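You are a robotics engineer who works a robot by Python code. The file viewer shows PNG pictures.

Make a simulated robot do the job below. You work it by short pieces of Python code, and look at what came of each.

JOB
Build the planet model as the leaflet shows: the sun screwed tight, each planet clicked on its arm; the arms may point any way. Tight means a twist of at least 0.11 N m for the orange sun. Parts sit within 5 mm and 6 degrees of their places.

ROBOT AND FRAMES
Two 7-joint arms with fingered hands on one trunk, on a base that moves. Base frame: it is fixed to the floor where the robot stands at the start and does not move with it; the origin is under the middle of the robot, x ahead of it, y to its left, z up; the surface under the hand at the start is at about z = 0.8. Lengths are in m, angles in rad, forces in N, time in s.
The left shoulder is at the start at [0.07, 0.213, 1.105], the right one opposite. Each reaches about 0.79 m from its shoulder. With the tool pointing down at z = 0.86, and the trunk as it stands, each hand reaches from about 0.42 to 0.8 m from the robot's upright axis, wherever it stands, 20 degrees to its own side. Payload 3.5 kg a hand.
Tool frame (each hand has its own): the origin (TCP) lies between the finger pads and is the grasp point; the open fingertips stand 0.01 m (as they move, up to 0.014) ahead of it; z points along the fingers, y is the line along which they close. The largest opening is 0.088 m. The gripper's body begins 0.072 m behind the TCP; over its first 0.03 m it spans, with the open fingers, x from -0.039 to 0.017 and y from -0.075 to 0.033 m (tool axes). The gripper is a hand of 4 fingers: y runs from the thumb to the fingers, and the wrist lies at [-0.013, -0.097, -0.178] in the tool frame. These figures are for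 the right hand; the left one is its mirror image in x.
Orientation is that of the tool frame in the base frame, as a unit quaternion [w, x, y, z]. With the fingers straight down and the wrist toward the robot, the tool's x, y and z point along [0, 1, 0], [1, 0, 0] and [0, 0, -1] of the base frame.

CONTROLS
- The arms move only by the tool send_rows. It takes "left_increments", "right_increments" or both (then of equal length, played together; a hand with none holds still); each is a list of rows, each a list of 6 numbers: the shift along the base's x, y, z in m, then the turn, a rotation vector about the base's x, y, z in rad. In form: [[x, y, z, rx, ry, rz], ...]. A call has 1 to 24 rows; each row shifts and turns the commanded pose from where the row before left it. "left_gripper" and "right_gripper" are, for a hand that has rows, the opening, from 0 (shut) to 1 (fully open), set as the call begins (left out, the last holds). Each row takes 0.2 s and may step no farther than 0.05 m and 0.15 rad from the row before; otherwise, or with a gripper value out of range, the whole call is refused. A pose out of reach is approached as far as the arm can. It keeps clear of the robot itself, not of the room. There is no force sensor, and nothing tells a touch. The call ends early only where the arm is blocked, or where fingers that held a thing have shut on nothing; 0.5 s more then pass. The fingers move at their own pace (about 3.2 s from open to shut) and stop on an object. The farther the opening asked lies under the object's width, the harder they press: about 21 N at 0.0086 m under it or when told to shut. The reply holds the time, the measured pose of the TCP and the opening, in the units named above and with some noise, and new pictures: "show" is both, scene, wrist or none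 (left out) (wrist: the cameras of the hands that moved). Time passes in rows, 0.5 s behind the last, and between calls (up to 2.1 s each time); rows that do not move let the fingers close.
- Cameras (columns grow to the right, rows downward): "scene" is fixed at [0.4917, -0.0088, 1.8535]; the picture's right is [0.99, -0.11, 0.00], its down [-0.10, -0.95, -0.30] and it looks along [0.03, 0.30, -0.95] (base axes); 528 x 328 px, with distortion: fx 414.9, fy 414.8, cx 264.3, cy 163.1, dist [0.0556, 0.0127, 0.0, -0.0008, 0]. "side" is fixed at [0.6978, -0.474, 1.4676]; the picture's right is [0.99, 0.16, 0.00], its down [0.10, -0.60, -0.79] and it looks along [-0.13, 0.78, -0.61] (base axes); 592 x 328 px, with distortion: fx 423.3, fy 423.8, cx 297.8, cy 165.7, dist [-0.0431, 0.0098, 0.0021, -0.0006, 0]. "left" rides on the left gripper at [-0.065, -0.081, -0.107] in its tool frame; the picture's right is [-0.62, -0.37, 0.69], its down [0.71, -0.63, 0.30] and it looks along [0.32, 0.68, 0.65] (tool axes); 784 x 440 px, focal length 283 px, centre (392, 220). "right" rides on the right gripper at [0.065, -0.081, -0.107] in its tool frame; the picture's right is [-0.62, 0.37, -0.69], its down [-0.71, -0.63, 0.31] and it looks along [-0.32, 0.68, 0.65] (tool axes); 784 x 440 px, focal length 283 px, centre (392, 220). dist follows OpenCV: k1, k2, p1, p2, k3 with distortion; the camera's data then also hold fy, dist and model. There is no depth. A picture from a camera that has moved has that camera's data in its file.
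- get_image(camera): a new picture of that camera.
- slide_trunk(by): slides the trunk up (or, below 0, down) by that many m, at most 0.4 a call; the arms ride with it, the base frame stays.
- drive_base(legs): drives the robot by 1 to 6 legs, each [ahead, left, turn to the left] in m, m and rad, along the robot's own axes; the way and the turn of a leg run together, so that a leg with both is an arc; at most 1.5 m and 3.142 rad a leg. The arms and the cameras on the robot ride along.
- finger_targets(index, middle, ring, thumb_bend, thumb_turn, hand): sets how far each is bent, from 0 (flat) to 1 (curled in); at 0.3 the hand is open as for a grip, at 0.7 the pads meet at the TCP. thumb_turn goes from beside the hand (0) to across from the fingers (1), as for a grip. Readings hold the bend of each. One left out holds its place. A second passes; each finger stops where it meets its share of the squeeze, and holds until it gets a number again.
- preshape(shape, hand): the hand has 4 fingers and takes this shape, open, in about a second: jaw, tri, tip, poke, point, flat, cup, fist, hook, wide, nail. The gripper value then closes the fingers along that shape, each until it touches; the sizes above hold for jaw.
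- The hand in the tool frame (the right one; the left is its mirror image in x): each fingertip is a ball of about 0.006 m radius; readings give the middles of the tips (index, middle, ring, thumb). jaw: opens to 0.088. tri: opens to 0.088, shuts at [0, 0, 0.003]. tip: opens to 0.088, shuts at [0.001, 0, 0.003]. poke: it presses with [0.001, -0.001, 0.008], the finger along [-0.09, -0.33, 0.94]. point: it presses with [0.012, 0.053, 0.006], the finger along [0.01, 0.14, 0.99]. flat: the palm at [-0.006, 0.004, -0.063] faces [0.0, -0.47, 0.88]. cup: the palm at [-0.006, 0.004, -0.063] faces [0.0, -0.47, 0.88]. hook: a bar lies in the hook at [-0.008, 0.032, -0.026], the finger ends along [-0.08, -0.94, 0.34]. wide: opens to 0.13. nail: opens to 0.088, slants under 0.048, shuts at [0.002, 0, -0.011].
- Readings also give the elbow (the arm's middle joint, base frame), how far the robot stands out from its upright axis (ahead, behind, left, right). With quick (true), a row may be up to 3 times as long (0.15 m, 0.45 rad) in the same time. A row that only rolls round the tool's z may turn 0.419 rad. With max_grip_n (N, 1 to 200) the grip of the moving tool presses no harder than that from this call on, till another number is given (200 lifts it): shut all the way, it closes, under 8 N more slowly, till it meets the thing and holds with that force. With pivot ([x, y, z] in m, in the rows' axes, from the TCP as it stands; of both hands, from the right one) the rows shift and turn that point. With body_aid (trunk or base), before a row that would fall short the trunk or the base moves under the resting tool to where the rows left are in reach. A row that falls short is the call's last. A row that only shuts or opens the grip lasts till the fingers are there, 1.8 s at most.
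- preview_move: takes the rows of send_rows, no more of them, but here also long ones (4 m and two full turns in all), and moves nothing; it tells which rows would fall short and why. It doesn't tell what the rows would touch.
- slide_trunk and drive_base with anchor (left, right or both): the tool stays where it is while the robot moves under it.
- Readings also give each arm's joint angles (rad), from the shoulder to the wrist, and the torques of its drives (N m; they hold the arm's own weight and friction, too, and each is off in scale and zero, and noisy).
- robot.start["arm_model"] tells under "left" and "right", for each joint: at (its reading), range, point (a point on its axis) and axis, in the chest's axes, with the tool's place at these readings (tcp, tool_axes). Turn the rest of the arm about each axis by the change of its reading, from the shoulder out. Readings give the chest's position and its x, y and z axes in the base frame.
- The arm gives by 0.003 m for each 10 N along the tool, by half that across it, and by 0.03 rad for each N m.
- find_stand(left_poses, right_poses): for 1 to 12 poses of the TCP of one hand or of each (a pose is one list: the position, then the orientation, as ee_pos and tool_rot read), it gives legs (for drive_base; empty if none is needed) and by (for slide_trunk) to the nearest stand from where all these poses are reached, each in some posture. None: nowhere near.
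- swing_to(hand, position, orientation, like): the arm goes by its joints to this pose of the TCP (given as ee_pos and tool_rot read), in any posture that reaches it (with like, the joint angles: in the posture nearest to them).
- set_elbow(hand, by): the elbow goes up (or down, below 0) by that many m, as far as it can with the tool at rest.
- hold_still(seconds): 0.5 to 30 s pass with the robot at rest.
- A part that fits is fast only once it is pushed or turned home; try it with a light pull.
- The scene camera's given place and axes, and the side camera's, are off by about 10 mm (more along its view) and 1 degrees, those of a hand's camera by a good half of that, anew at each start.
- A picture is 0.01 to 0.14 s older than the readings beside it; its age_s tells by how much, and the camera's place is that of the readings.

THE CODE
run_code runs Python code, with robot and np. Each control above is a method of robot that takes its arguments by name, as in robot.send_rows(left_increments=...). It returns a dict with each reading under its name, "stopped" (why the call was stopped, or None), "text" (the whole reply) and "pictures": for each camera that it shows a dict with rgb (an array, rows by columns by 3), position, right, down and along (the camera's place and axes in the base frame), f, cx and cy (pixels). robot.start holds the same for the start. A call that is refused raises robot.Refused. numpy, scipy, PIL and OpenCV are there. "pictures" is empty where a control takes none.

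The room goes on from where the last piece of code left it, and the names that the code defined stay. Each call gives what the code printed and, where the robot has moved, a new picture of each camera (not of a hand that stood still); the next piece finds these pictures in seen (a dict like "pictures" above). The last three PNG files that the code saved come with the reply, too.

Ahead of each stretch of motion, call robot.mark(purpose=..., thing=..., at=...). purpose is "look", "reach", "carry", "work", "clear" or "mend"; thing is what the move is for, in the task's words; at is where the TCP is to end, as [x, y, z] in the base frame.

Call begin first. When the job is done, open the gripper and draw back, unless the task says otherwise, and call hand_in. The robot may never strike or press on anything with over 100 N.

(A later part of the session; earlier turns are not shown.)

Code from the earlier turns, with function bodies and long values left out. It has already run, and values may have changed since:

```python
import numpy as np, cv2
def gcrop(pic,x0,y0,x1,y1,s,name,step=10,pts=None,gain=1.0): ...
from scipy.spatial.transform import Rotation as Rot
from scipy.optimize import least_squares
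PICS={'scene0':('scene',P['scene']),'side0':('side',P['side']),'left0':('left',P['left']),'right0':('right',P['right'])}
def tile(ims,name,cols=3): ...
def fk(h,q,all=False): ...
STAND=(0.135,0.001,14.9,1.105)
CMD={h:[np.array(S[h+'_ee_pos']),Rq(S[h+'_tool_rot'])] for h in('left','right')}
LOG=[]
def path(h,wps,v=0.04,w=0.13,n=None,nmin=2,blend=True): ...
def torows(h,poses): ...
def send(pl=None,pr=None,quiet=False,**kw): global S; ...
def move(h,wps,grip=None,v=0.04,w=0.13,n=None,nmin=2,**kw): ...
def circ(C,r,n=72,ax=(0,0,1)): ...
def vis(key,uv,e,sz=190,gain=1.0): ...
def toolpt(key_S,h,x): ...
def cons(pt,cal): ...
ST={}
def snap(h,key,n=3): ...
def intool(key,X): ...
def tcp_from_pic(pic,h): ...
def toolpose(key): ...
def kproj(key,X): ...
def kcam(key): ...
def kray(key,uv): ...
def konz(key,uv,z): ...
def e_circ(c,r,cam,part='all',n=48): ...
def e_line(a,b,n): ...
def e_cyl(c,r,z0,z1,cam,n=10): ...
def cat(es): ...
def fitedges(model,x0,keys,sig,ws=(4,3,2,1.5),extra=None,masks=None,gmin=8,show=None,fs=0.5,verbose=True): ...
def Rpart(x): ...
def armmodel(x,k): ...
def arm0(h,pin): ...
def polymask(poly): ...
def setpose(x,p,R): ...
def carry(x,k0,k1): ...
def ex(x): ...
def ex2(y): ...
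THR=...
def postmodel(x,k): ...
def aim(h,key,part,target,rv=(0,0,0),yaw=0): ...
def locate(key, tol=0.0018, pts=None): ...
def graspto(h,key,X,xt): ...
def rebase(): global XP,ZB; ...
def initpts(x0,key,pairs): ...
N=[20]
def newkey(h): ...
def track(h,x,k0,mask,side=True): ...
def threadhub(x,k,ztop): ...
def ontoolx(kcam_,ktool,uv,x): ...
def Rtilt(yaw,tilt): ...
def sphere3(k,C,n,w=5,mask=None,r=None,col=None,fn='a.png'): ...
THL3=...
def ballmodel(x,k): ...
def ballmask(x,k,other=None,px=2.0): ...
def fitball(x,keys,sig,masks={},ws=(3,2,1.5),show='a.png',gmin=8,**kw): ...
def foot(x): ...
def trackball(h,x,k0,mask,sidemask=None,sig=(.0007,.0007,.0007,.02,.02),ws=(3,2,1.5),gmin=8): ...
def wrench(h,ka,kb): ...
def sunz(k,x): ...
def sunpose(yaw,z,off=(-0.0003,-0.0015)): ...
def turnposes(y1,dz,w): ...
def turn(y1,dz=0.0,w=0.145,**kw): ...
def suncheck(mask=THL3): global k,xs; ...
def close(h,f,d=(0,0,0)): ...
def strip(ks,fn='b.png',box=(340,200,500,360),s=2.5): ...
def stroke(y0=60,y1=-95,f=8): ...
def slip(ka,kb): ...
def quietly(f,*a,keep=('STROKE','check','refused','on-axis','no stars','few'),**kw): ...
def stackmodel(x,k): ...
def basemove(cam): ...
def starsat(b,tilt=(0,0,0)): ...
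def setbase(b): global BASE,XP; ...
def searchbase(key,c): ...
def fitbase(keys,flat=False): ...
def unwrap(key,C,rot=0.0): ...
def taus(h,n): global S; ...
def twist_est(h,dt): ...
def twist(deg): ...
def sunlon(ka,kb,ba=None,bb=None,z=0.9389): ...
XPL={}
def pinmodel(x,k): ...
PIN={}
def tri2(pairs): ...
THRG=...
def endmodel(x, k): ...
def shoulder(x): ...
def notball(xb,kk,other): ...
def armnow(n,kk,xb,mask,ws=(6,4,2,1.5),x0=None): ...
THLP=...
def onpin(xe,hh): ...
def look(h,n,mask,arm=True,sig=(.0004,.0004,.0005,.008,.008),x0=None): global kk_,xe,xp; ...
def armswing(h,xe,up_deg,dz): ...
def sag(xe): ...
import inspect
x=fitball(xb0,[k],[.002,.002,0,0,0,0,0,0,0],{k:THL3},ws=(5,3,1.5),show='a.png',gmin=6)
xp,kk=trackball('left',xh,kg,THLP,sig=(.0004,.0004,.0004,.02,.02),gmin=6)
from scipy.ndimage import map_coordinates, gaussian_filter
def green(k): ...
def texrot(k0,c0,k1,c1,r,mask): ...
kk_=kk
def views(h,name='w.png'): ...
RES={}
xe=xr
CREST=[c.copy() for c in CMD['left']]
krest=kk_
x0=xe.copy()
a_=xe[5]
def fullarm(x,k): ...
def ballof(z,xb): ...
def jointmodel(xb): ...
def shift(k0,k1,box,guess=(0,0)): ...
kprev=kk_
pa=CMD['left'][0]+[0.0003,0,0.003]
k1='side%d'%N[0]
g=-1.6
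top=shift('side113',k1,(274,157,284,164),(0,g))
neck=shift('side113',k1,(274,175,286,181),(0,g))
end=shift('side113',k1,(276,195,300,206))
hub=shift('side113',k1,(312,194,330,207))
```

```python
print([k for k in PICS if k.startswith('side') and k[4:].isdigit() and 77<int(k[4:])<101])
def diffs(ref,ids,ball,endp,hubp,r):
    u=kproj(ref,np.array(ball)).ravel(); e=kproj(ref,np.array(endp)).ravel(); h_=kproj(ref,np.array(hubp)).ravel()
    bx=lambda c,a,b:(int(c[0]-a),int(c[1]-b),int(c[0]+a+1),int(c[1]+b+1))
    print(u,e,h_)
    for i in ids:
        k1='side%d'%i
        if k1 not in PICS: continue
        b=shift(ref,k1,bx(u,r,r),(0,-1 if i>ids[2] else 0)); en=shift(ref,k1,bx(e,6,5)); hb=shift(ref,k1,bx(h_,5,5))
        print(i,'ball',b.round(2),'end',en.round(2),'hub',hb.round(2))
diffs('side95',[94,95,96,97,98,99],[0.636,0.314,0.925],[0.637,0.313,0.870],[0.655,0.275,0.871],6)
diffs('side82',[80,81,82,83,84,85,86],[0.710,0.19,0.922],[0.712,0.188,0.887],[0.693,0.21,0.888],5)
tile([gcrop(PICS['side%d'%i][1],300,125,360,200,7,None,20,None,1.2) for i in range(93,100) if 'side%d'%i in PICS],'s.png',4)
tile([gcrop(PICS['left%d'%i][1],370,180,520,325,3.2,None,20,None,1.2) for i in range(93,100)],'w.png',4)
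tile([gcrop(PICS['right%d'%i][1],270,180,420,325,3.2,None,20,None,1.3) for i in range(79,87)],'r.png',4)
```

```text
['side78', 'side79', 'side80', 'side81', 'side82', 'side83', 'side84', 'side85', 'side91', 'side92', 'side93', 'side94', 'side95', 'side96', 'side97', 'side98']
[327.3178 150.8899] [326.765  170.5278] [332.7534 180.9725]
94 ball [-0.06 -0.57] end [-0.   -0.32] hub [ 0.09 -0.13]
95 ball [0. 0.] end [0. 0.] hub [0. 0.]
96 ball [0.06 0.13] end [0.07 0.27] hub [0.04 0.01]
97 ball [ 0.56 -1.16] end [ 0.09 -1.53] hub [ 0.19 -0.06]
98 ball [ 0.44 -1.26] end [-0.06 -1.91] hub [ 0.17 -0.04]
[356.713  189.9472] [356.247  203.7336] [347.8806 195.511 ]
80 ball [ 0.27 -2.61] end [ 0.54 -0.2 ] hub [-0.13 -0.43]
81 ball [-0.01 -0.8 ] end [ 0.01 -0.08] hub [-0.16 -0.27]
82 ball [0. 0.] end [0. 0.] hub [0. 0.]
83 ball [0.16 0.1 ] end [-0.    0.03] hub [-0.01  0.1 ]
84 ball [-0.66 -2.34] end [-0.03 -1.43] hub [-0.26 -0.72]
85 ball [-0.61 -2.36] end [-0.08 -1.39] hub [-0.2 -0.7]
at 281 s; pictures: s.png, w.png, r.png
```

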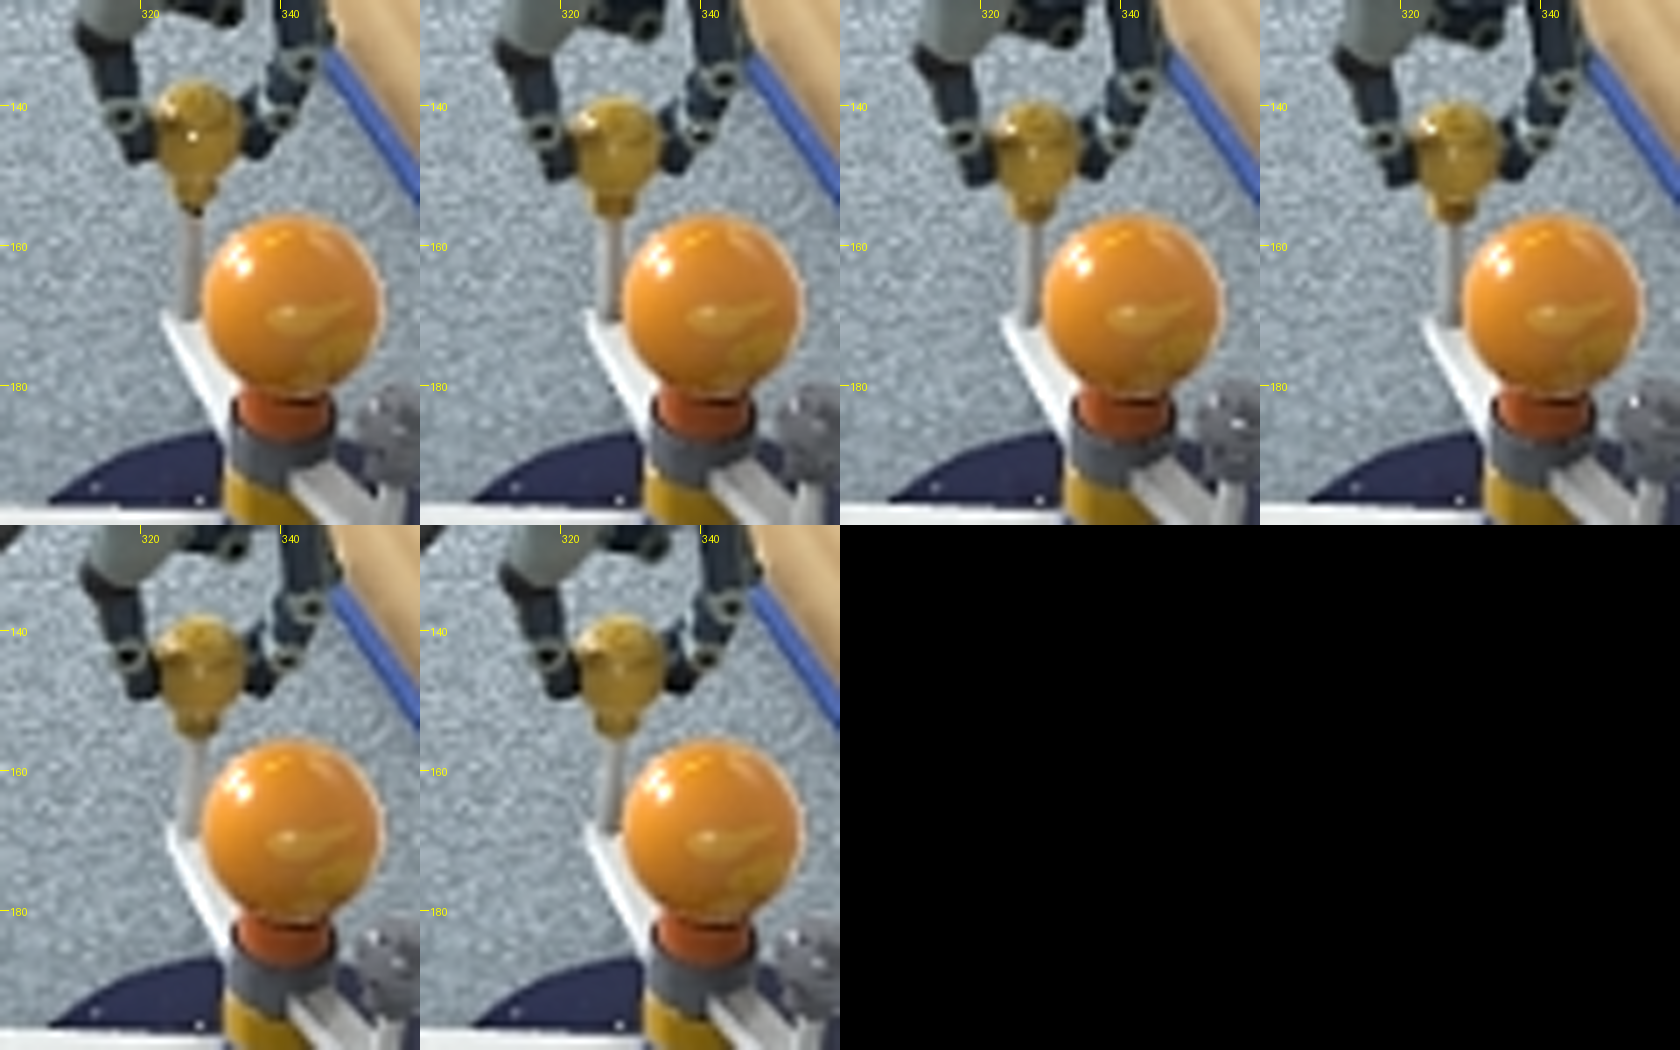

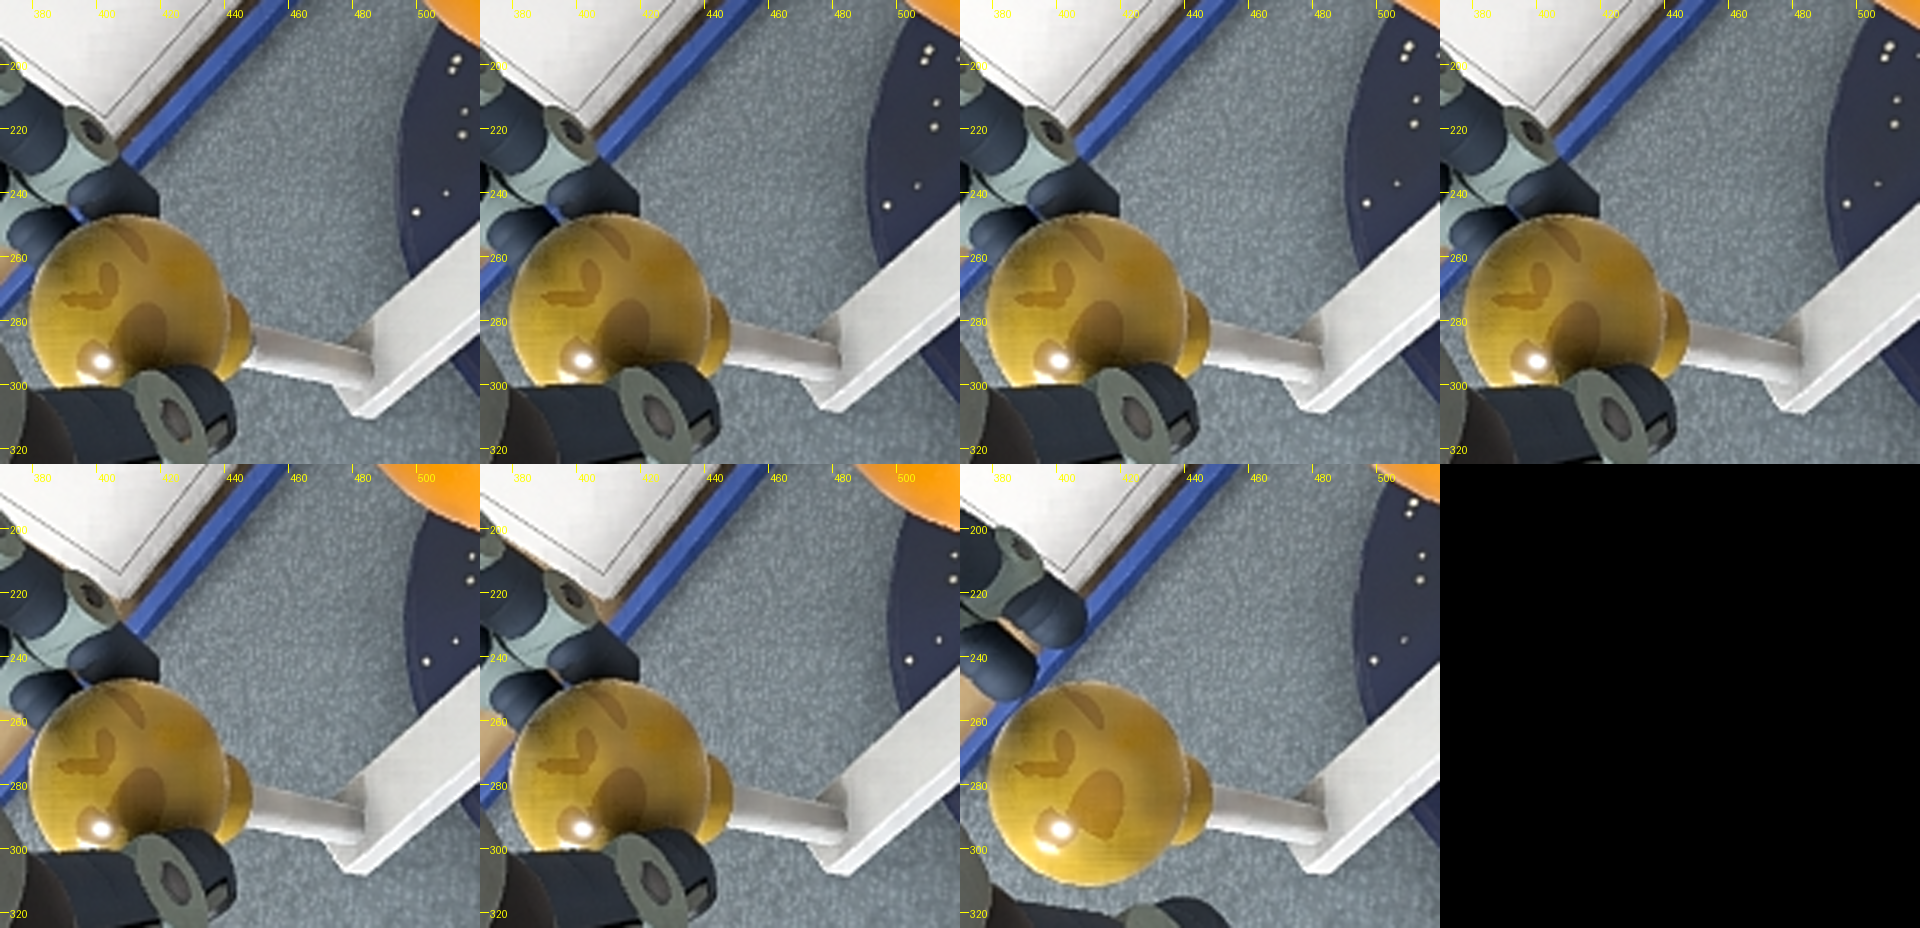

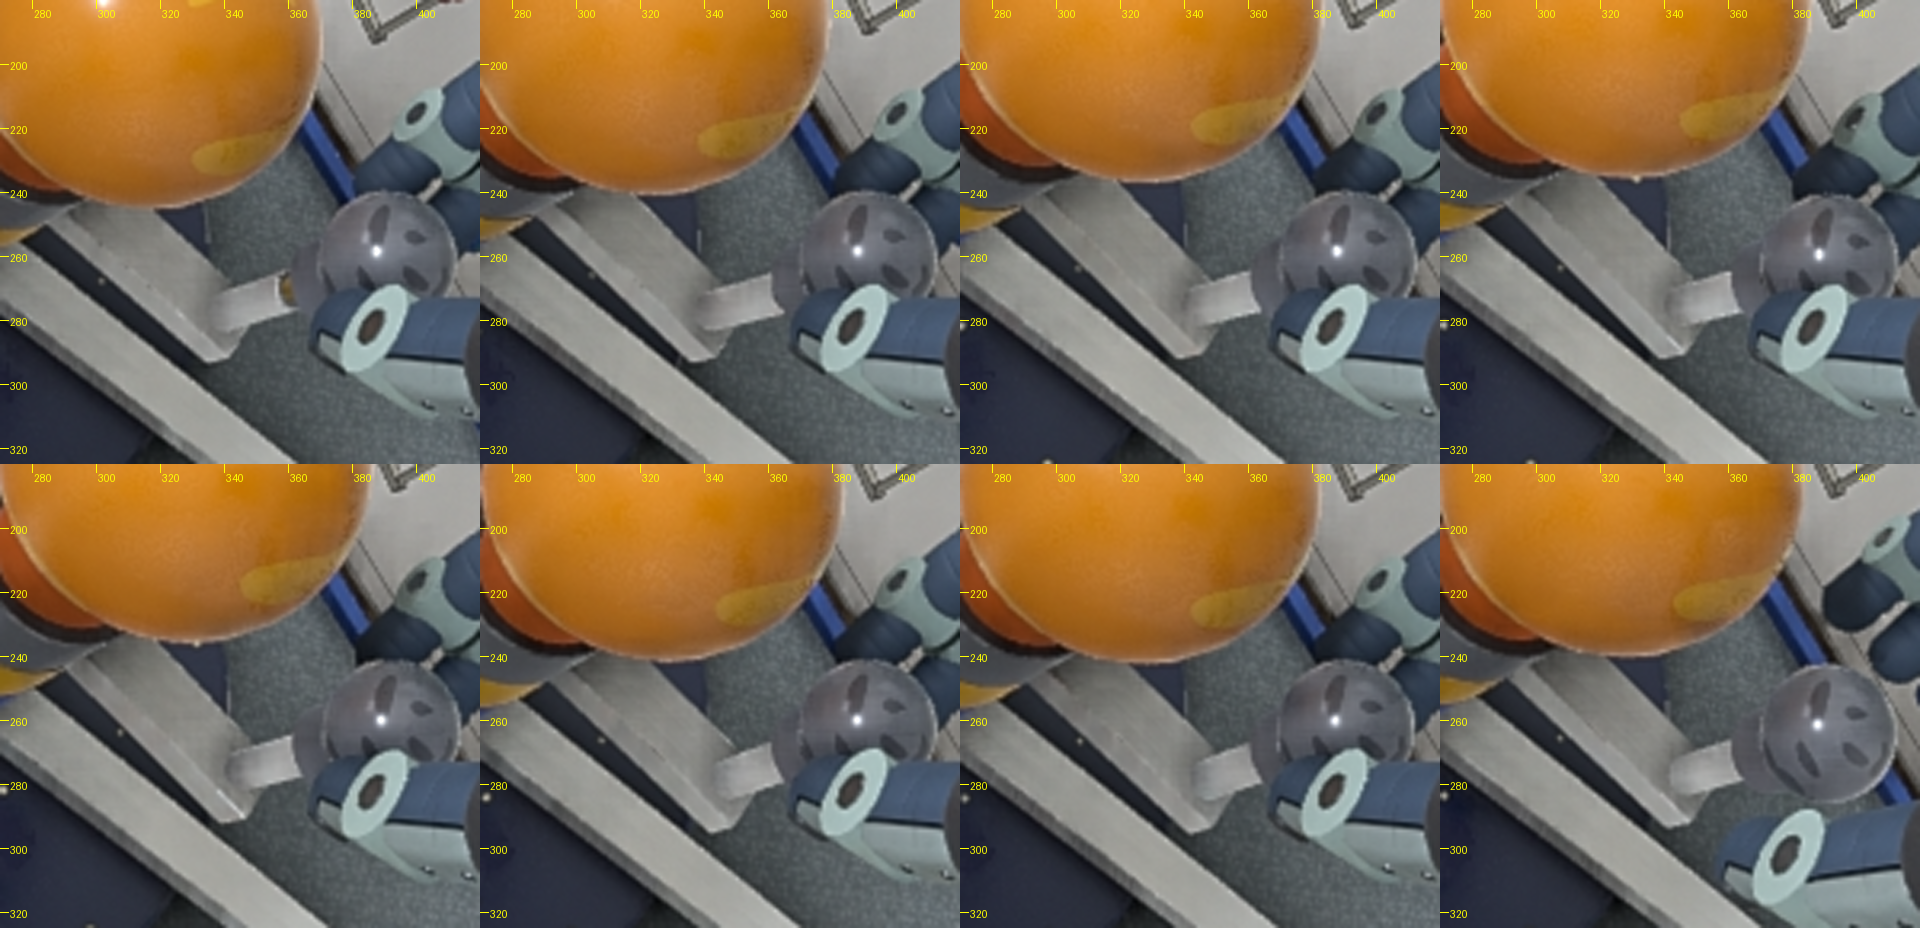

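```python
def gravreg(h,q):
    T,RR,pts,axs=fk(h,np.array(q),True); g=np.array([0,0,9.81]); cols=[]
    def pm(P,nj): 
        t=np.array([np.dot(np.cross(axs[j],P-pts[j]),g) if j<nj else 0 for j in range(7)]); cols.append(t)
    pm(pts[3],3); pm(pts[2],2); pm(pts[5],5); pm(pts[4],4); pm(pts[6],6); pm(T,7)
    for a in range(3): pm(T+0.1*RR[:,a],7)
    pm(pts[3]+0.05*axs[3],3); pm(pts[3]+0.05*np.cross(axs[2],axs[3]),3); pm(pts[5]+0.05*axs[5],5); pm(pts[5]+0.05*np.cross(axs[4],axs[5]),5)
    return np.array(cols).T
GM={}
for h in ['left','right']:
    Q=np.array([s[h+'_joint angles'] for c,s in LOG]); TAU=np.array([s[h+'_joint torques'] for c,s in LOG]); TT=np.array([s['t'] for c,s in LOG])
    C=np.array([np.r_[c[h][0],c[h][1].ravel()] for c,s in LOG]); same=np.r_[False,np.abs(np.diff(C,axis=0)).max(1)<1e-9]
    oth=np.array([s[h+'_opening'] for c,s in LOG]); still=same&np.r_[False,np.abs(np.diff(oth))<0.002]
    sd=1.48*np.median(np.abs(np.diff(TAU,axis=0)[still[1:]]),axis=0)/np.sqrt(2); print(h,len(Q),'noise',sd.round(3),'q noise',(np.diff(Q,axis=0)[still[1:]].std(0)/1.41).round(4))
    Y=np.array([gravreg(h,q) for q in Q]); grp=np.cumsum(~same); wt=1/np.sqrt(np.minimum(np.bincount(grp)[grp],1e9)/np.minimum(np.bincount(grp)[grp],4))
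    n=Y.shape[2]
    def pred(p,Y=Y): return (Y@p[:n])*(1+p[n:n+7])+p[n+7:n+14]
    f=lambda p:np.r_[((pred(p)-TAU)/sd*wt[:,None]).ravel(),p[n:n+7]/0.04,p[:n]/20,p[n+7:]/(3*sd)]
    s=least_squares(f,np.zeros(n+14),loss='soft_l1'); s=least_squares(f,s.x,loss='cauchy',f_scale=2)
    res=TAU-pred(s.x); rs=1.48*np.median(np.abs(res[~same]),axis=0); print('  resid',rs.round(3),'scale',s.x[n:n+7].round(3))
    GM[h]=(s.x.copy(),n,rs)
def wr2(h,st,pm=.1):
    p,n,rs=GM[h]; q=np.array(st[h+'_joint angles']); dt=(np.array(st[h+'_joint torques'])-((gravreg(h,q)@p[:n])*(1+p[n:n+7])+p[n+7:]))/(1+p[n:n+7])
    T,RR,pts,axs=fk(h,q,True); Rb=Rot.from_euler('z',STAND[2],degrees=True).as_matrix(); J=np.r_[Rb@np.cross(axs,T-pts).T,Rb@axs.T]
    A=np.r_[-J.T/rs[:,None],np.diag(1/np.array([8,8,20,pm,pm,pm]))]; w=np.linalg.lstsq(A,np.r_[dt/rs,np.zeros(6)],rcond=None)[0]
    return w,np.sqrt(np.diag(np.linalg.inv(A.T@A))),dt
for k in [k for k in ST if k[0] in 'lr' and k.lstrip('leftrigh').isdigit() and int(k.lstrip('leftrigh'))>=78]:
    h='left' if k[0]=='l' else 'right'; w,sdw,dt=wr2(h,ST[k]); print(k,'F',w[:3].round(1),'M',w[3:].round(2),'sd',sdw[:3].round(1),'dt',dt.round(2))
```

```text
left 134 noise [0.167 0.335 0.063 0.157 0.021 0.021 0.021] q noise [0.001  0.0007 0.0006 0.0011 0.0005 0.0007 0.0004]
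  resid [0.629 0.584 0.312 0.435 0.124 0.102 0.056] scale [-0.051 -0.013 -0.003  0.03  -0.004  0.195 -0.006]
right 134 noise [0.23  0.225 0.105 0.115 0.021 0.021 0.021] q noise [0.001  0.0008 0.0006 0.0011 0.0008 0.001  0.0011]
  resid [0.863 0.728 0.294 0.291 0.108 0.116 0.023] scale [-0.007  0.057 -0.172 -0.022  0.026 -0.36  -0.926]
right78 F [ 0.  -2.1  2. ] M [-0.3  -0.22  0.7 ] sd [0.8 0.8 1.2] dt [ 0.05 -0.06  0.22  0.43 -0.04  0.12  0.87]
right79 F [ 0.8  0.7 -1.3] M [ 0.01  0.02 -0.05] sd [0.8 0.8 1.2] dt [ 0.63  0.49  0.24  0.09 -0.01 -0.04 -0.06]
right80 F [ 1.1 -0.   0.8] M [ 0.01  0.01 -0.07] sd [0.8 0.8 1.2] dt [-0.61  0.02  0.01  0.61 -0.07 -0.33 -0.06]
right81 F [ 0.  -1.7  1.6] M [-0.24 -0.2   0.61] sd [0.8 0.8 1.2] dt [-0.71 -0.58  0.29  0.11 -0.01  0.07  0.75]
right82 F [ 1.2 -0.3  4.4] M [ 0.01 -0.05 -0.08] sd [0.8 0.8 1.2] dt [-2.88 -0.77 -0.88  1.15  0.16 -0.78 -0.06]
right83 F [ 0.4 -2.   7. ] M [-0.03 -0.1   0.02] sd [0.8 0.8 1.2] dt [-3.56 -1.85 -1.26  1.25  0.05 -0.83  0.08]
right84 F [ 1.7 -3.6  1. ] M [-0.61 -0.53  1.44] sd [0.8 0.8 1.2] dt [ 0.78 -0.18  1.17  0.32 -0.36  0.01  1.84]
right85 F [-1.6 -0.3 -5.4] M [0.   0.02 0.06] sd [0.8 0.8 1.2] dt [ 2.76  0.49  1.29 -1.82 -0.36  0.83  0.07]
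right86 F [ 0.1 -0.2  0.2] M [-0.02 -0.02  0.06] sd [0.8 0.8 1.2] dt [-0.01 -0.1   0.01  0.07 -0.   -0.01  0.07]
left87 F [ 0.2  0.1 -0.3] M [ 0.    0.01 -0.  ] sd [1.  0.8 1.4] dt [ 0.17  0.08 -0.02  0.02  0.01 -0.01  0.01]
left88 F [ 0.4  0.3 -0.5] M [ 0.    0.01 -0.01] sd [1.1 0.9 1.5] dt [ 0.29  0.39  0.09  0.16  0.04 -0.01  0.02]
left89 F [ 0.1  0.  -0.2] M [ 0.01  0.   -0.  ] sd [1.1 0.9 1.5] dt [ 0.01  0.   -0.05 -0.12  0.   -0.02  0.01]
right90 F [-0.3 -0.4  0.4] M [ 0.12  0.11 -0.29] sd [0.8 1.  1.7] dt [ 0.34  0.09  0.03  0.06  0.02 -0.01 -0.35]
left91 F [ 0.2  0.1 -0.4] M [0.   0.01 0.03] sd [1.  0.5 1.3] dt [ 0.48  0.49 -0.03  0.27 -0.07  0.03 -0.03]
left92 F [-0.6 -0.2  1. ] M [-0.   -0.03  0.04] sd [1.1 0.5 1.3] dt [-0.4   0.02 -0.2  -0.29 -0.06 -0.04 -0.05]
left93 F [-0.1 -0.1  0.2] M [ 0.02 -0.01 -0.  ] sd [1.1 0.5 1.3] dt [-0.23  0.48  0.02 -0.15 -0.01 -0.02  0.01]
left94 F [1.  0.6 0.7] M [-0.01  0.01 -0.03] sd [1.1 0.5 1.3] dt [-0.66 -0.45  0.13  0.77  0.03 -0.23  0.02]
left95 F [-2.2  0.5  9.9] M [-0.01 -0.01  0.02] sd [1.1 0.5 1.3] dt [-4.52 -0.57 -0.92  1.91 -0.32 -0.69 -0.05]
left96 F [-2.   1.1 11.1] M [-0.05  0.01  0.03] sd [1.1 0.5 1.3] dt [-5.83 -0.45 -0.46  2.6  -0.29 -0.8  -0.08]
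left97 F [-0.2  2.1  0.4] M [-0.04 -0.03  0.07] sd [1.  0.5 1.3] dt [-0.25 -0.82  0.92  0.22 -0.58 -0.14 -0.06]
left98 F [ 1.7  2.1 -3.7] M [-0.02  0.01 -0.01] sd [1.  0.5 1.3] dt [ 1.35 -0.72  1.25 -0.09 -0.22  0.    0.04]
left99 F [ 0.1 -0.1  0.1] M [0. 0. 0.] sd [1.1 0.5 1.3] dt [-0.04  0.15 -0.07  0.06  0.02 -0.02 -0.01]
left100 F [-1.2  0.4  1.5] M [-0.03  0.    0.03] sd [1.4 0.7 2.3] dt [-0.36 -0.43  0.11 -0.14 -0.06  0.05 -0.04]
left101 F [-0.3 -0.1  0. ] M [-0.    0.01  0.03] sd [1.4 0.7 2.3] dt [ 0.18  0.59 -0.12 -0.13 -0.06  0.05 -0.05]
left102 F [ 0.1  0.  -0.2] M [ 0.   -0.01 -0.  ] sd [1.4 0.7 2.3] dt [-0.04  0.11  0.13 -0.02  0.02 -0.01  0.01]
left103 F [ 0.3 -0.3 -0.5] M [0.01 0.   0.04] sd [1.3 0.6 1.7] dt [ 0.51  0.55 -0.33 -0.03 -0.07 -0.   -0.05]
left104 F [-1.6  0.4  1.9] M [-0.    0.02  0.04] sd [1.4 0.6 1.8] dt [-0.49  0.47 -0.23 -0.   -0.12  0.1  -0.04]
left105 F [ 0.2 -0.1 -0.4] M [-0.01 -0.   -0.  ] sd [1.4 0.6 1.8] dt [ 0.18 -0.22  0.04 -0.02  0.02  0.01 -0.  ]
left106 F [-2.9 -0.   5.1] M [-0.01  0.02  0.01] sd [1.4 0.6 1.8] dt [-1.39 -0.47 -0.85  0.17  0.19  0.03 -0.05]
left107 F [-3.1 -0.1  8.2] M [0.   0.04 0.01] sd [1.4 0.6 1.9] dt [-2.71 -0.16 -1.48  0.95  0.38 -0.19 -0.07]
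left108 F [ 0.7 -0.1 -3.2] M [ 0.01 -0.02 -0.04] sd [1.3 0.6 1.7] dt [ 1.13 -0.28  0.56 -0.7  -0.07  0.13  0.08]
left109 F [-0.1 -0.4 -0.9] M [ 0.01 -0.02  0.03] sd [1.3 0.6 1.7] dt [ 0.33  0.64 -0.09 -0.59 -0.03  0.05 -0.03]
left110 F [ 1.7 -0.3 -2. ] M [ 0.01 -0.   -0.04] sd [1.4 0.6 1.7] dt [ 0.41 -0.21  0.34  0.2   0.09 -0.06  0.06]
left111 F [ 1.3 -0.3 -1.9] M [0.01 0.   0.  ] sd [1.4 0.6 1.8] dt [ 0.61  0.32  0.1   0.09 -0.01 -0.01  0.  ]
left112 F [-2.1  0.4  2.5] M [-0.01  0.01  0.02] sd [1.4 0.6 1.8] dt [-0.43 -0.36 -0.28 -0.21 -0.08  0.08 -0.03]
left113 F [-0.8  0.1  3.1] M [-0.01  0.03  0.03] sd [1.4 0.6 1.8] dt [-1.17  0.32 -0.53  0.69  0.07 -0.13 -0.06]
left114 F [-4.4 -0.7 14.8] M [-0.01  0.03  0.03] sd [1.5 0.6 1.9] dt [-5.06 -0.74 -2.81  1.65  0.81 -0.79 -0.16]
left115 F [ 4.7 -0.1 -4.8] M [ 0.01 -0.02 -0.04] sd [1.4 0.6 1.8] dt [ 0.94  0.2   0.69  0.67 -0.03 -0.31  0.06]
left116 F [ 5.7  0.  -6.1] M [ 0.01 -0.01 -0.02] sd [1.4 0.6 1.8] dt [ 1.27  0.66  0.86  0.92 -0.13 -0.33  0.04]
at 281 s; pictures: none, as the robot has not moved
```

```python
ims=[]
for k,n in [('left101','yp'),('left102','yp'),('left100','yp'),('right90','gp'),('left116','gp'),('left113','gp')]:
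    u=kproj(k,PIN[n][:3]).ravel(); ims.append(gcrop(PICS[k][1],u[0]-30,u[1]-25,u[0]+30,u[1]+25,9,None,20,kproj(k,PIN[n][:3]).reshape(1,2),1.4))
tile(ims,'w.png',3)
```

```text
at 281 s; pictures: w.png
```

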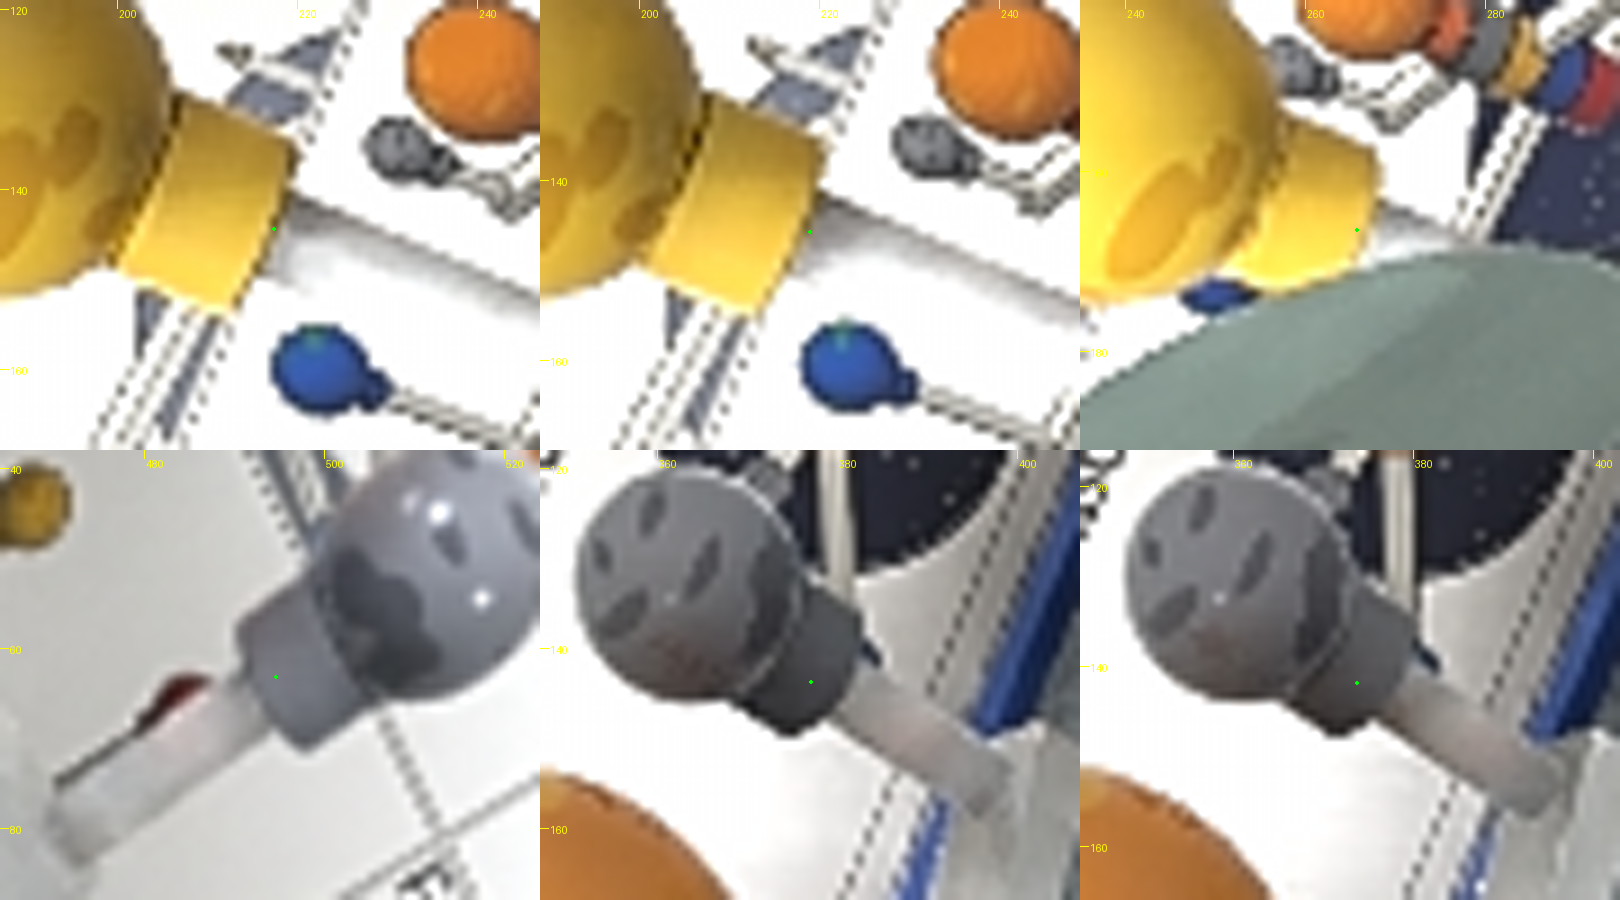

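```python
pa=CREST[0]+[-0.0002,0,0.0002]
robot.mark(purpose='clear',thing='blue planet',at=[0.47,0.32,1.02])
move('left',[(pa,CREST[1])],n=2,quiet=True)
move('left',[(pa,None)],grip=0.56,n=1)
k=newkey('left'); locate(k)
xbl=fitball(np.r_[0.5448,0.2178,0.9358,0,-0.03,0,xp[6:]],[k],[.001,.001,.0007,.03,.03,0,0,0,0],{k:THL3},ws=(5,3,1.5),show='a.png',gmin=6)
print(intool(k,xbl[:3])); xe_b=armnow('bp',k,xbl,THL3,x0=RES['left106'][1])
print('tex',np.degrees(texrot('left101',x[:3],k,xbl[:3],0.0168,THL3)[:3]))
gcrop(PICS[k][1],330,170,550,370,4,'w.png',20)
```

```text
NOTE ["left joints allow a turn about the tool's z of: [3.142, -4.014]"]
left t 283.5 pos [0.543  0.2174 0.9377] err mm [ 0.7 -1.5 -3.2] rot err mrad [5.1 2.8 0.4] open 0.0488 stopped None
   bend [0.47, 0.47, 0.96, 0.48, 1.0] tips [[-0.0076, 0.0317, 0.0039], [0.0077, 0.0309, 0.0044], [0.0213, -0.0061, -0.0484], [-0.0003, -0.0304, 0.0023]] 
   q [2.592, 0.38, 0.546, 2.344, 0.435, 0.332, -0.271] tau [9.34, -1.08, 3.42, -2.22, -0.23, 0.44, 0.05] elbow [0.2878, 0.3606, 1.3303] chest z 1.1056
NOTE ["left joints allow a turn about the tool's z of: [3.142, -4.014]"]
left117 stars 15 shift [-0.0015  0.0003]
  extra [ 0.0011 -0.0002  0.0005  0.0004  0.0003 -0.0011] rms px 0.18488390069342825
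fit [ 0.5449  0.2178  0.9366  0.0088 -0.0264  0.      0.0168  0.0236  0.0077] 
 sd [0.0003 0.0002 0.0004 0.0117 0.012  0.     0.     0.     0.    ] {'left117': (82, 0.4)}
[-0.0006  0.0008  0.0019]
   arm tilt [-0.6 -2. ] dir -173.5 shoulder [0.5458 0.2182 0.9117] foot in pin frame mm [0.2 0.2 1.4]
tex [-0.6126 -1.1001 -0.2048]
at 284 s; pictures: scene, left, side, a.png, w.png
```

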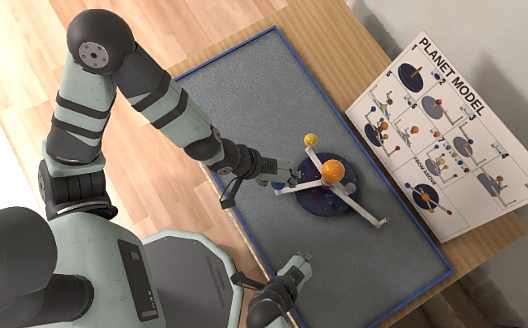

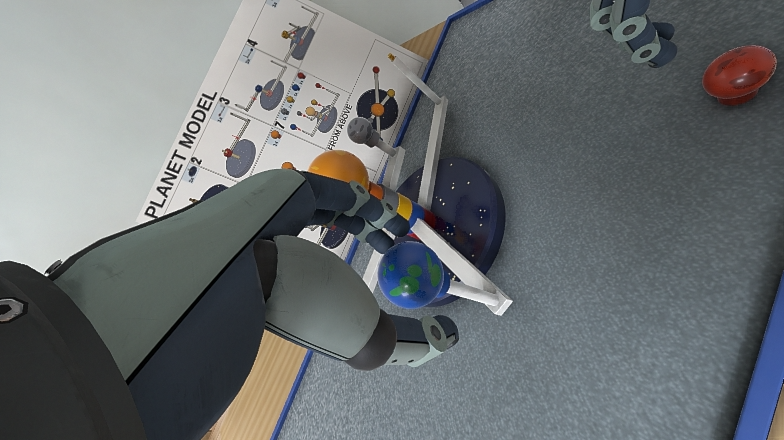

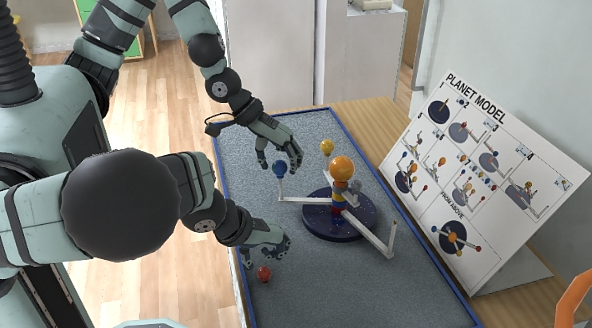

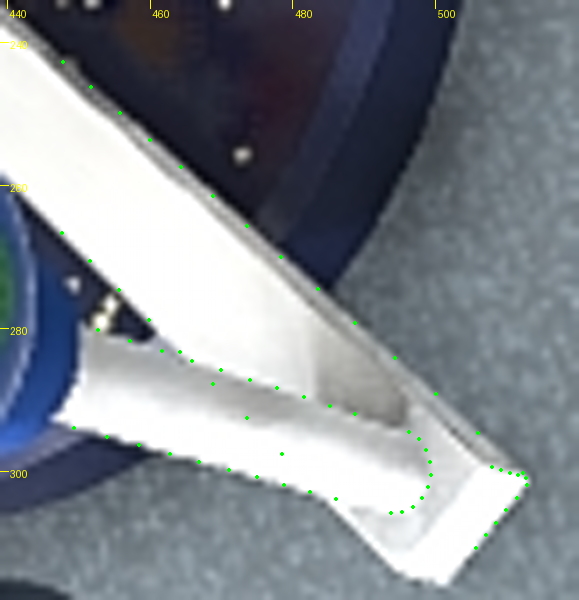

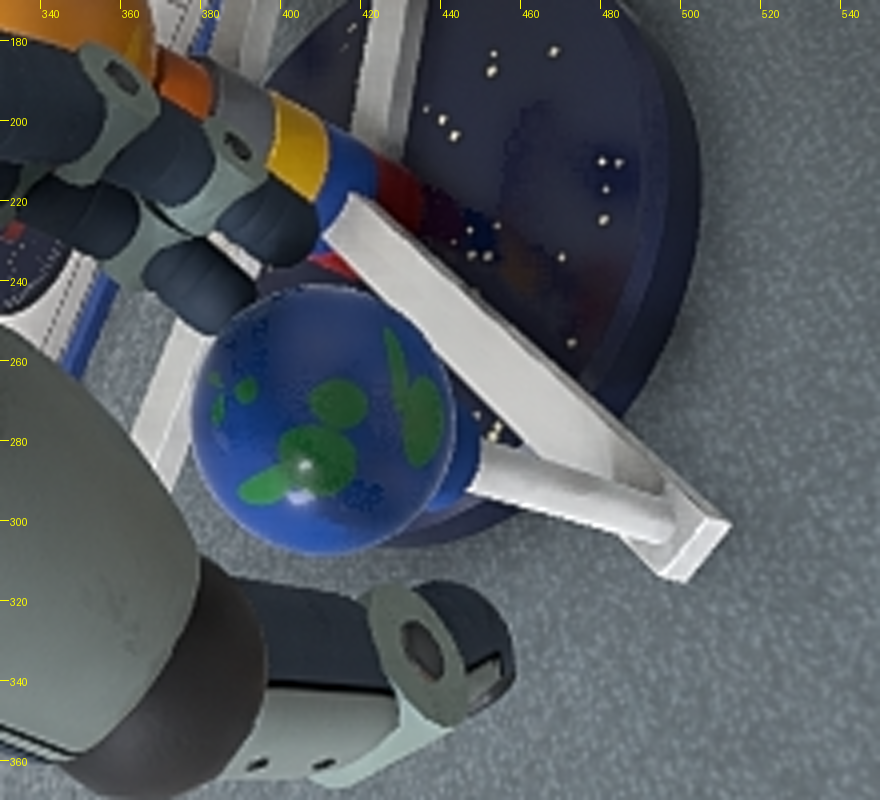

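```python
c=CMD['left'][0].copy()
pl=path('left',[(c+[0,0,0.042],None,0.02),(np.array([0.52,0.25,1.003]),-8),(np.array([0.47,0.32,1.01]),-12)])
k=newkey('right'); locate(k)
xr0=fitball(XPL['rp'],[k],[.002,.002,0,0,0,0,0,0,0],{k:THR},ws=(5,3,1.5),show=None,gmin=6)
g=graspto('right',k,xr0[:3],[0.0003,-0.0007,0.003]); print(g,intool(k,xr0[:3]))
pr=path('right',[(g,None)],n=len(pl))
r=robot.preview_move(left_increments=torows('left',pl),right_increments=torows('right',pr)); print(r['text'])
if r['text'].startswith('every row'):
    robot.mark(purpose='reach',thing='red planet',at=[float(v) for v in g])
    send(pl,pr)
    k=newkey('right'); locate(k)
    xr1=fitball(xr0,[k],[.002,.002,0,0,0,0,0,0,0],{k:THR},ws=(5,3,1.5),show='a.png',gmin=6); KR1=k
    print('in tool',intool(k,xr1[:3]))
    gcrop(PICS[k][1],270,180,490,400,4,'w.png',20,None,1.3)
```

```text
right118 stars 13 shift [-0.0006  0.    ]
  extra [ 0.0006 -0.0001 -0.     -0.0005 -0.0006  0.0009] rms px 0.13491173680040267
fit [0.5523 0.026  0.829  0.     0.     0.     0.013  0.0199 0.0076] 
 sd [0.0002 0.0001 0.     0.     0.     0.     0.     0.     0.    ] {'right118': (78, 0.51)}
[0.5507 0.0278 0.8285] [ 0.003  -0.0013  0.0435]
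every row is in reach
left fingertips at the last pose, as now bent (base frame): [[0.5, 0.306, 1.003], [0.503, 0.321, 1.003], [0.471, 0.341, 1.055], [0.441, 0.326, 1.005]]
right fingertips at the last pose, as now bent (base frame): [[0.565, 0.049, 0.826], [0.575, 0.039, 0.826], [0.559, 0.007, 0.875], [0.528, 0.009, 0.826]]
left t 285.5 pos [0.4732 0.3214 1.0065] err mm [ 3.2  1.4 -3.5] rot err mrad [-3.8  4.7 -1.6] open 0.0498 stopped None
   bend [0.47, 0.47, 0.95, 0.48, 1.0] tips [[-0.0076, 0.0317, 0.0039], [0.0077, 0.0309, 0.0044], [0.0207, -0.0065, -0.0474], [-0.0003, -0.0304, 0.0023]] 
   q [2.969, 1.012, 0.501, 2.361, 0.803, -0.161, -0.787] tau [5.65, -7.55, 5.13, -2.4, -0.71, 0.31, 0.09] elbow [0.1409, 0.4745, 1.2663] chest z 1.1054
right t 285.5 pos [0.5519 0.0271 0.828 ] err mm [ 1.2 -0.7 -0.5] rot err mrad [-3.5 -2.8  1.7] open 0.0413 stopped None
   bend [0.51, 0.51, 0.95, 0.51, 1.0] tips [[0.0075, 0.0269, 0.0023], [-0.007, 0.027, 0.003], [-0.0203, -0.0061, -0.0457], [0.0002, -0.028, 0.0035]] 
   q [2.026, 0.48, 0.859, 2.332, 0.724, 0.63, -0.384] tau [12.02, -1.04, 4.39, -0.11, -0.38, 0.4, 0.01] elbow [0.534, -0.2355, 1.2065] chest z 1.1054
NOTE ["left joints allow a turn about the tool's z of: [2.967, -4.363]", "right joints allow a turn about the tool's z of: [3.84, -2.967]"]
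right119 few stars
fit [0.5509 0.027  0.829  0.     0.     0.     0.013  0.0199 0.0076] 
 sd [0.0002 0.0001 0.     0.     0.     0.     0.     0.     0.    ] {'right119': (62, 0.42)}
in tool [ 0.0004 -0.0005  0.0003]
at 286 s; pictures: scene, right, left, side, a.png, w.png
```

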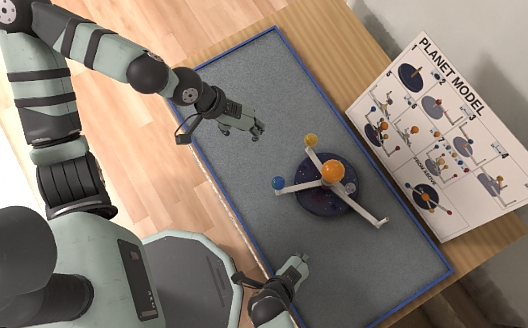

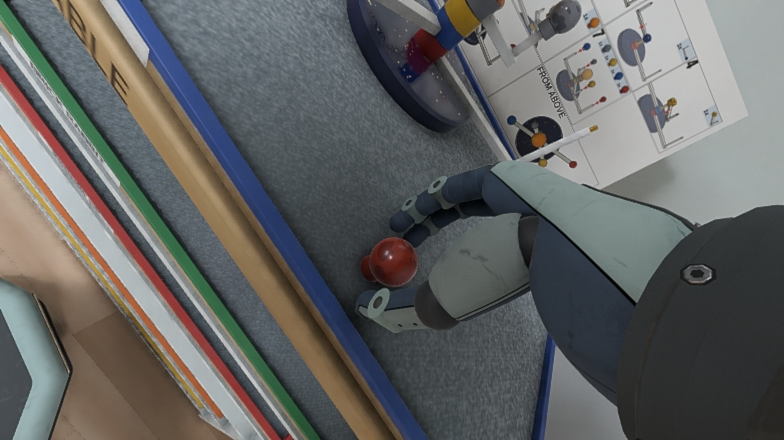

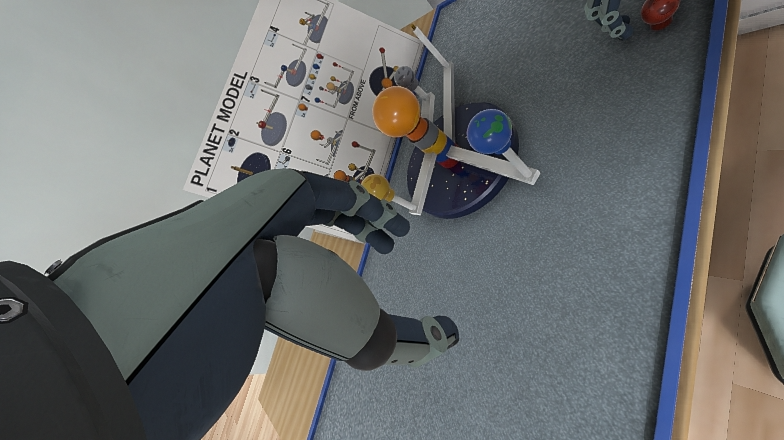

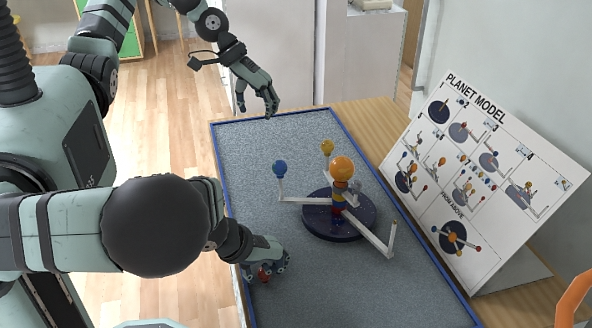

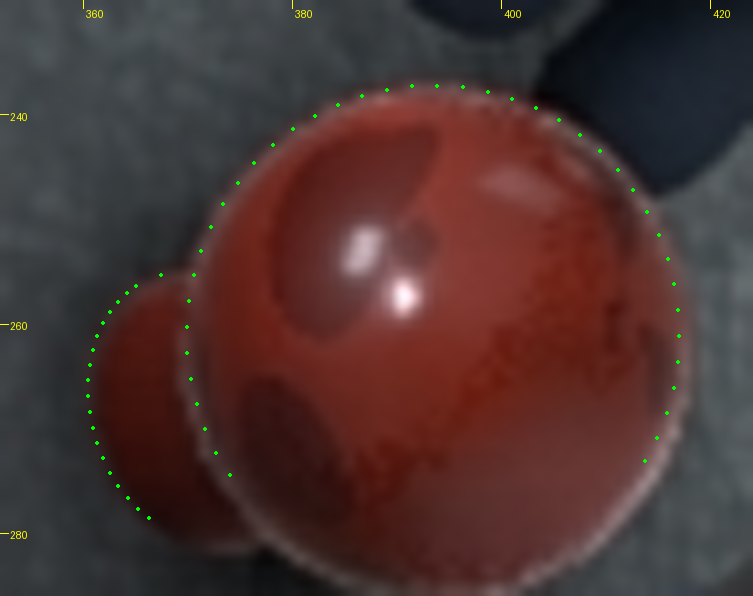

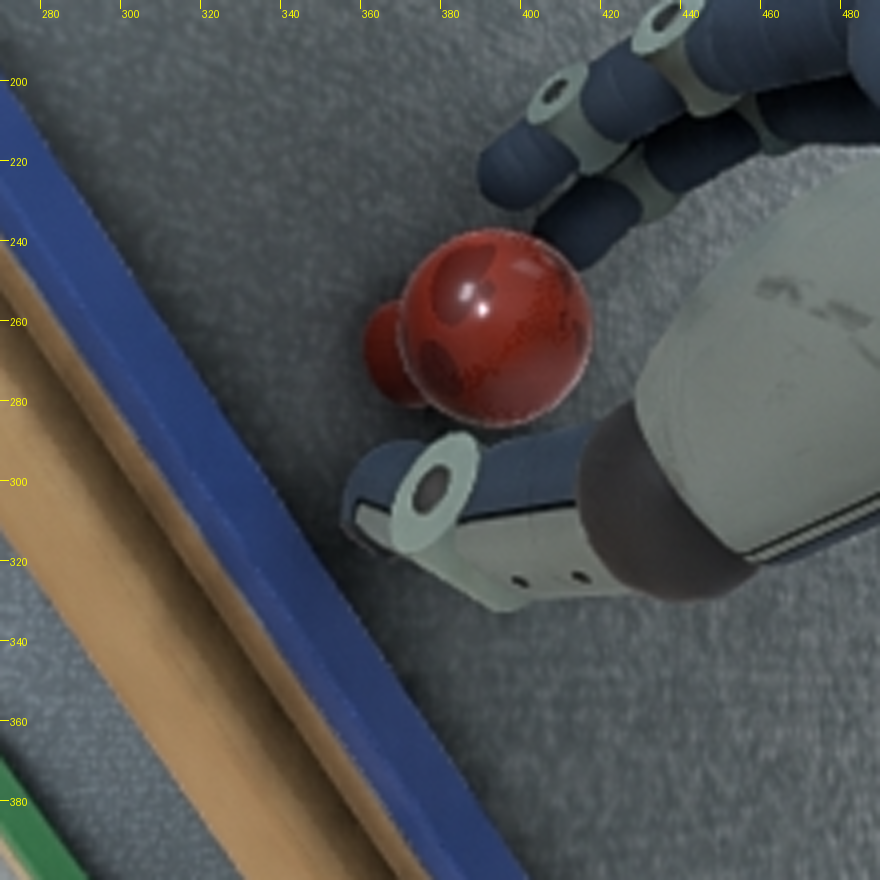

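```python
g=CMD['right'][0]+[0.0002,-0.0001,0.0022]
move('right',[(g,None)],grip=0.031/0.088,n=2,quiet=True)
k=newkey('right'); locate(k)
xr2=fitball(xr1,[k],[.002,.002,0,0,0,0,0,0,0],{k:THRG},ws=(5,3,1.5),show=None,gmin=6); KR2=k
it=intool(k,xr2[:3]); print('in tool',it)
if abs(it[0]-0.0003)<0.0013 and abs(it[1]+0.0005)<0.0013 and 0.0012<it[2]<0.0045:
    move('right',[(g,None)],grip=0,n=1,max_grip_n=18)
    kg=newkey('right'); locate(kg)
    xh=fitball(xr2,[kg],[.002,.002,.0005,.05,.05,0,0,0,0],{kg:THRG},ws=(5,3,1.5),show='a.png',gmin=6)
    print('in tool',intool(kg,xh[:3]),np.degrees(xh[3:5])); k=kg
tile([gcrop(PICS[q][1],320,190,450,320,6,None,20,None,1.4) for q in (KR2,k)],'w.png',2)
```

```text
NOTE ["right joints allow a turn about the tool's z of: [3.84, -2.967]"]
right120 few stars
fit [0.5516 0.0265 0.829  0.     0.     0.     0.013  0.0199 0.0076] 
 sd [0.0002 0.0001 0.     0.     0.     0.     0.     0.     0.    ] {'right120': (57, 0.47)}
in tool [-0.      0.0001  0.0026]
right t 287.9 pos [0.5502 0.0266 0.8306] err mm [-0.7 -1.1 -0.1] rot err mrad [-3.5 -2.8  1.7] open 0.0189 stopped None
   bend [0.63, 0.62, 0.99, 0.61, 1.0] tips [[0.0075, 0.0135, 0.0029], [-0.0083, 0.015, 0.0029], [-0.0211, -0.0061, -0.051], [0.0007, -0.0164, 0.0016]] 
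   q [2.037, 0.48, 0.86, 2.339, 0.73, 0.623, -0.375] tau [11.78, -0.41, 4.26, -0.12, -0.43, 0.37, -0.02] elbow [0.5323, -0.2396, 1.208] chest z 1.1046
NOTE ["right joints allow a turn about the tool's z of: [3.84, -2.967]"]
right121 few stars
fit [ 0.5511  0.0259  0.829  -0.0159 -0.0158  0.      0.013   0.0199  0.0076] 
 sd [0.0005 0.0002 0.0005 0.0161 0.021  0.     0.     0.     0.    ] {'right121': (56, 0.19)}
in tool [-0.0001 -0.0007  0.0024] [-0.9085 -0.9028]
at 288 s; pictures: scene, right, side, a.png, w.png
```

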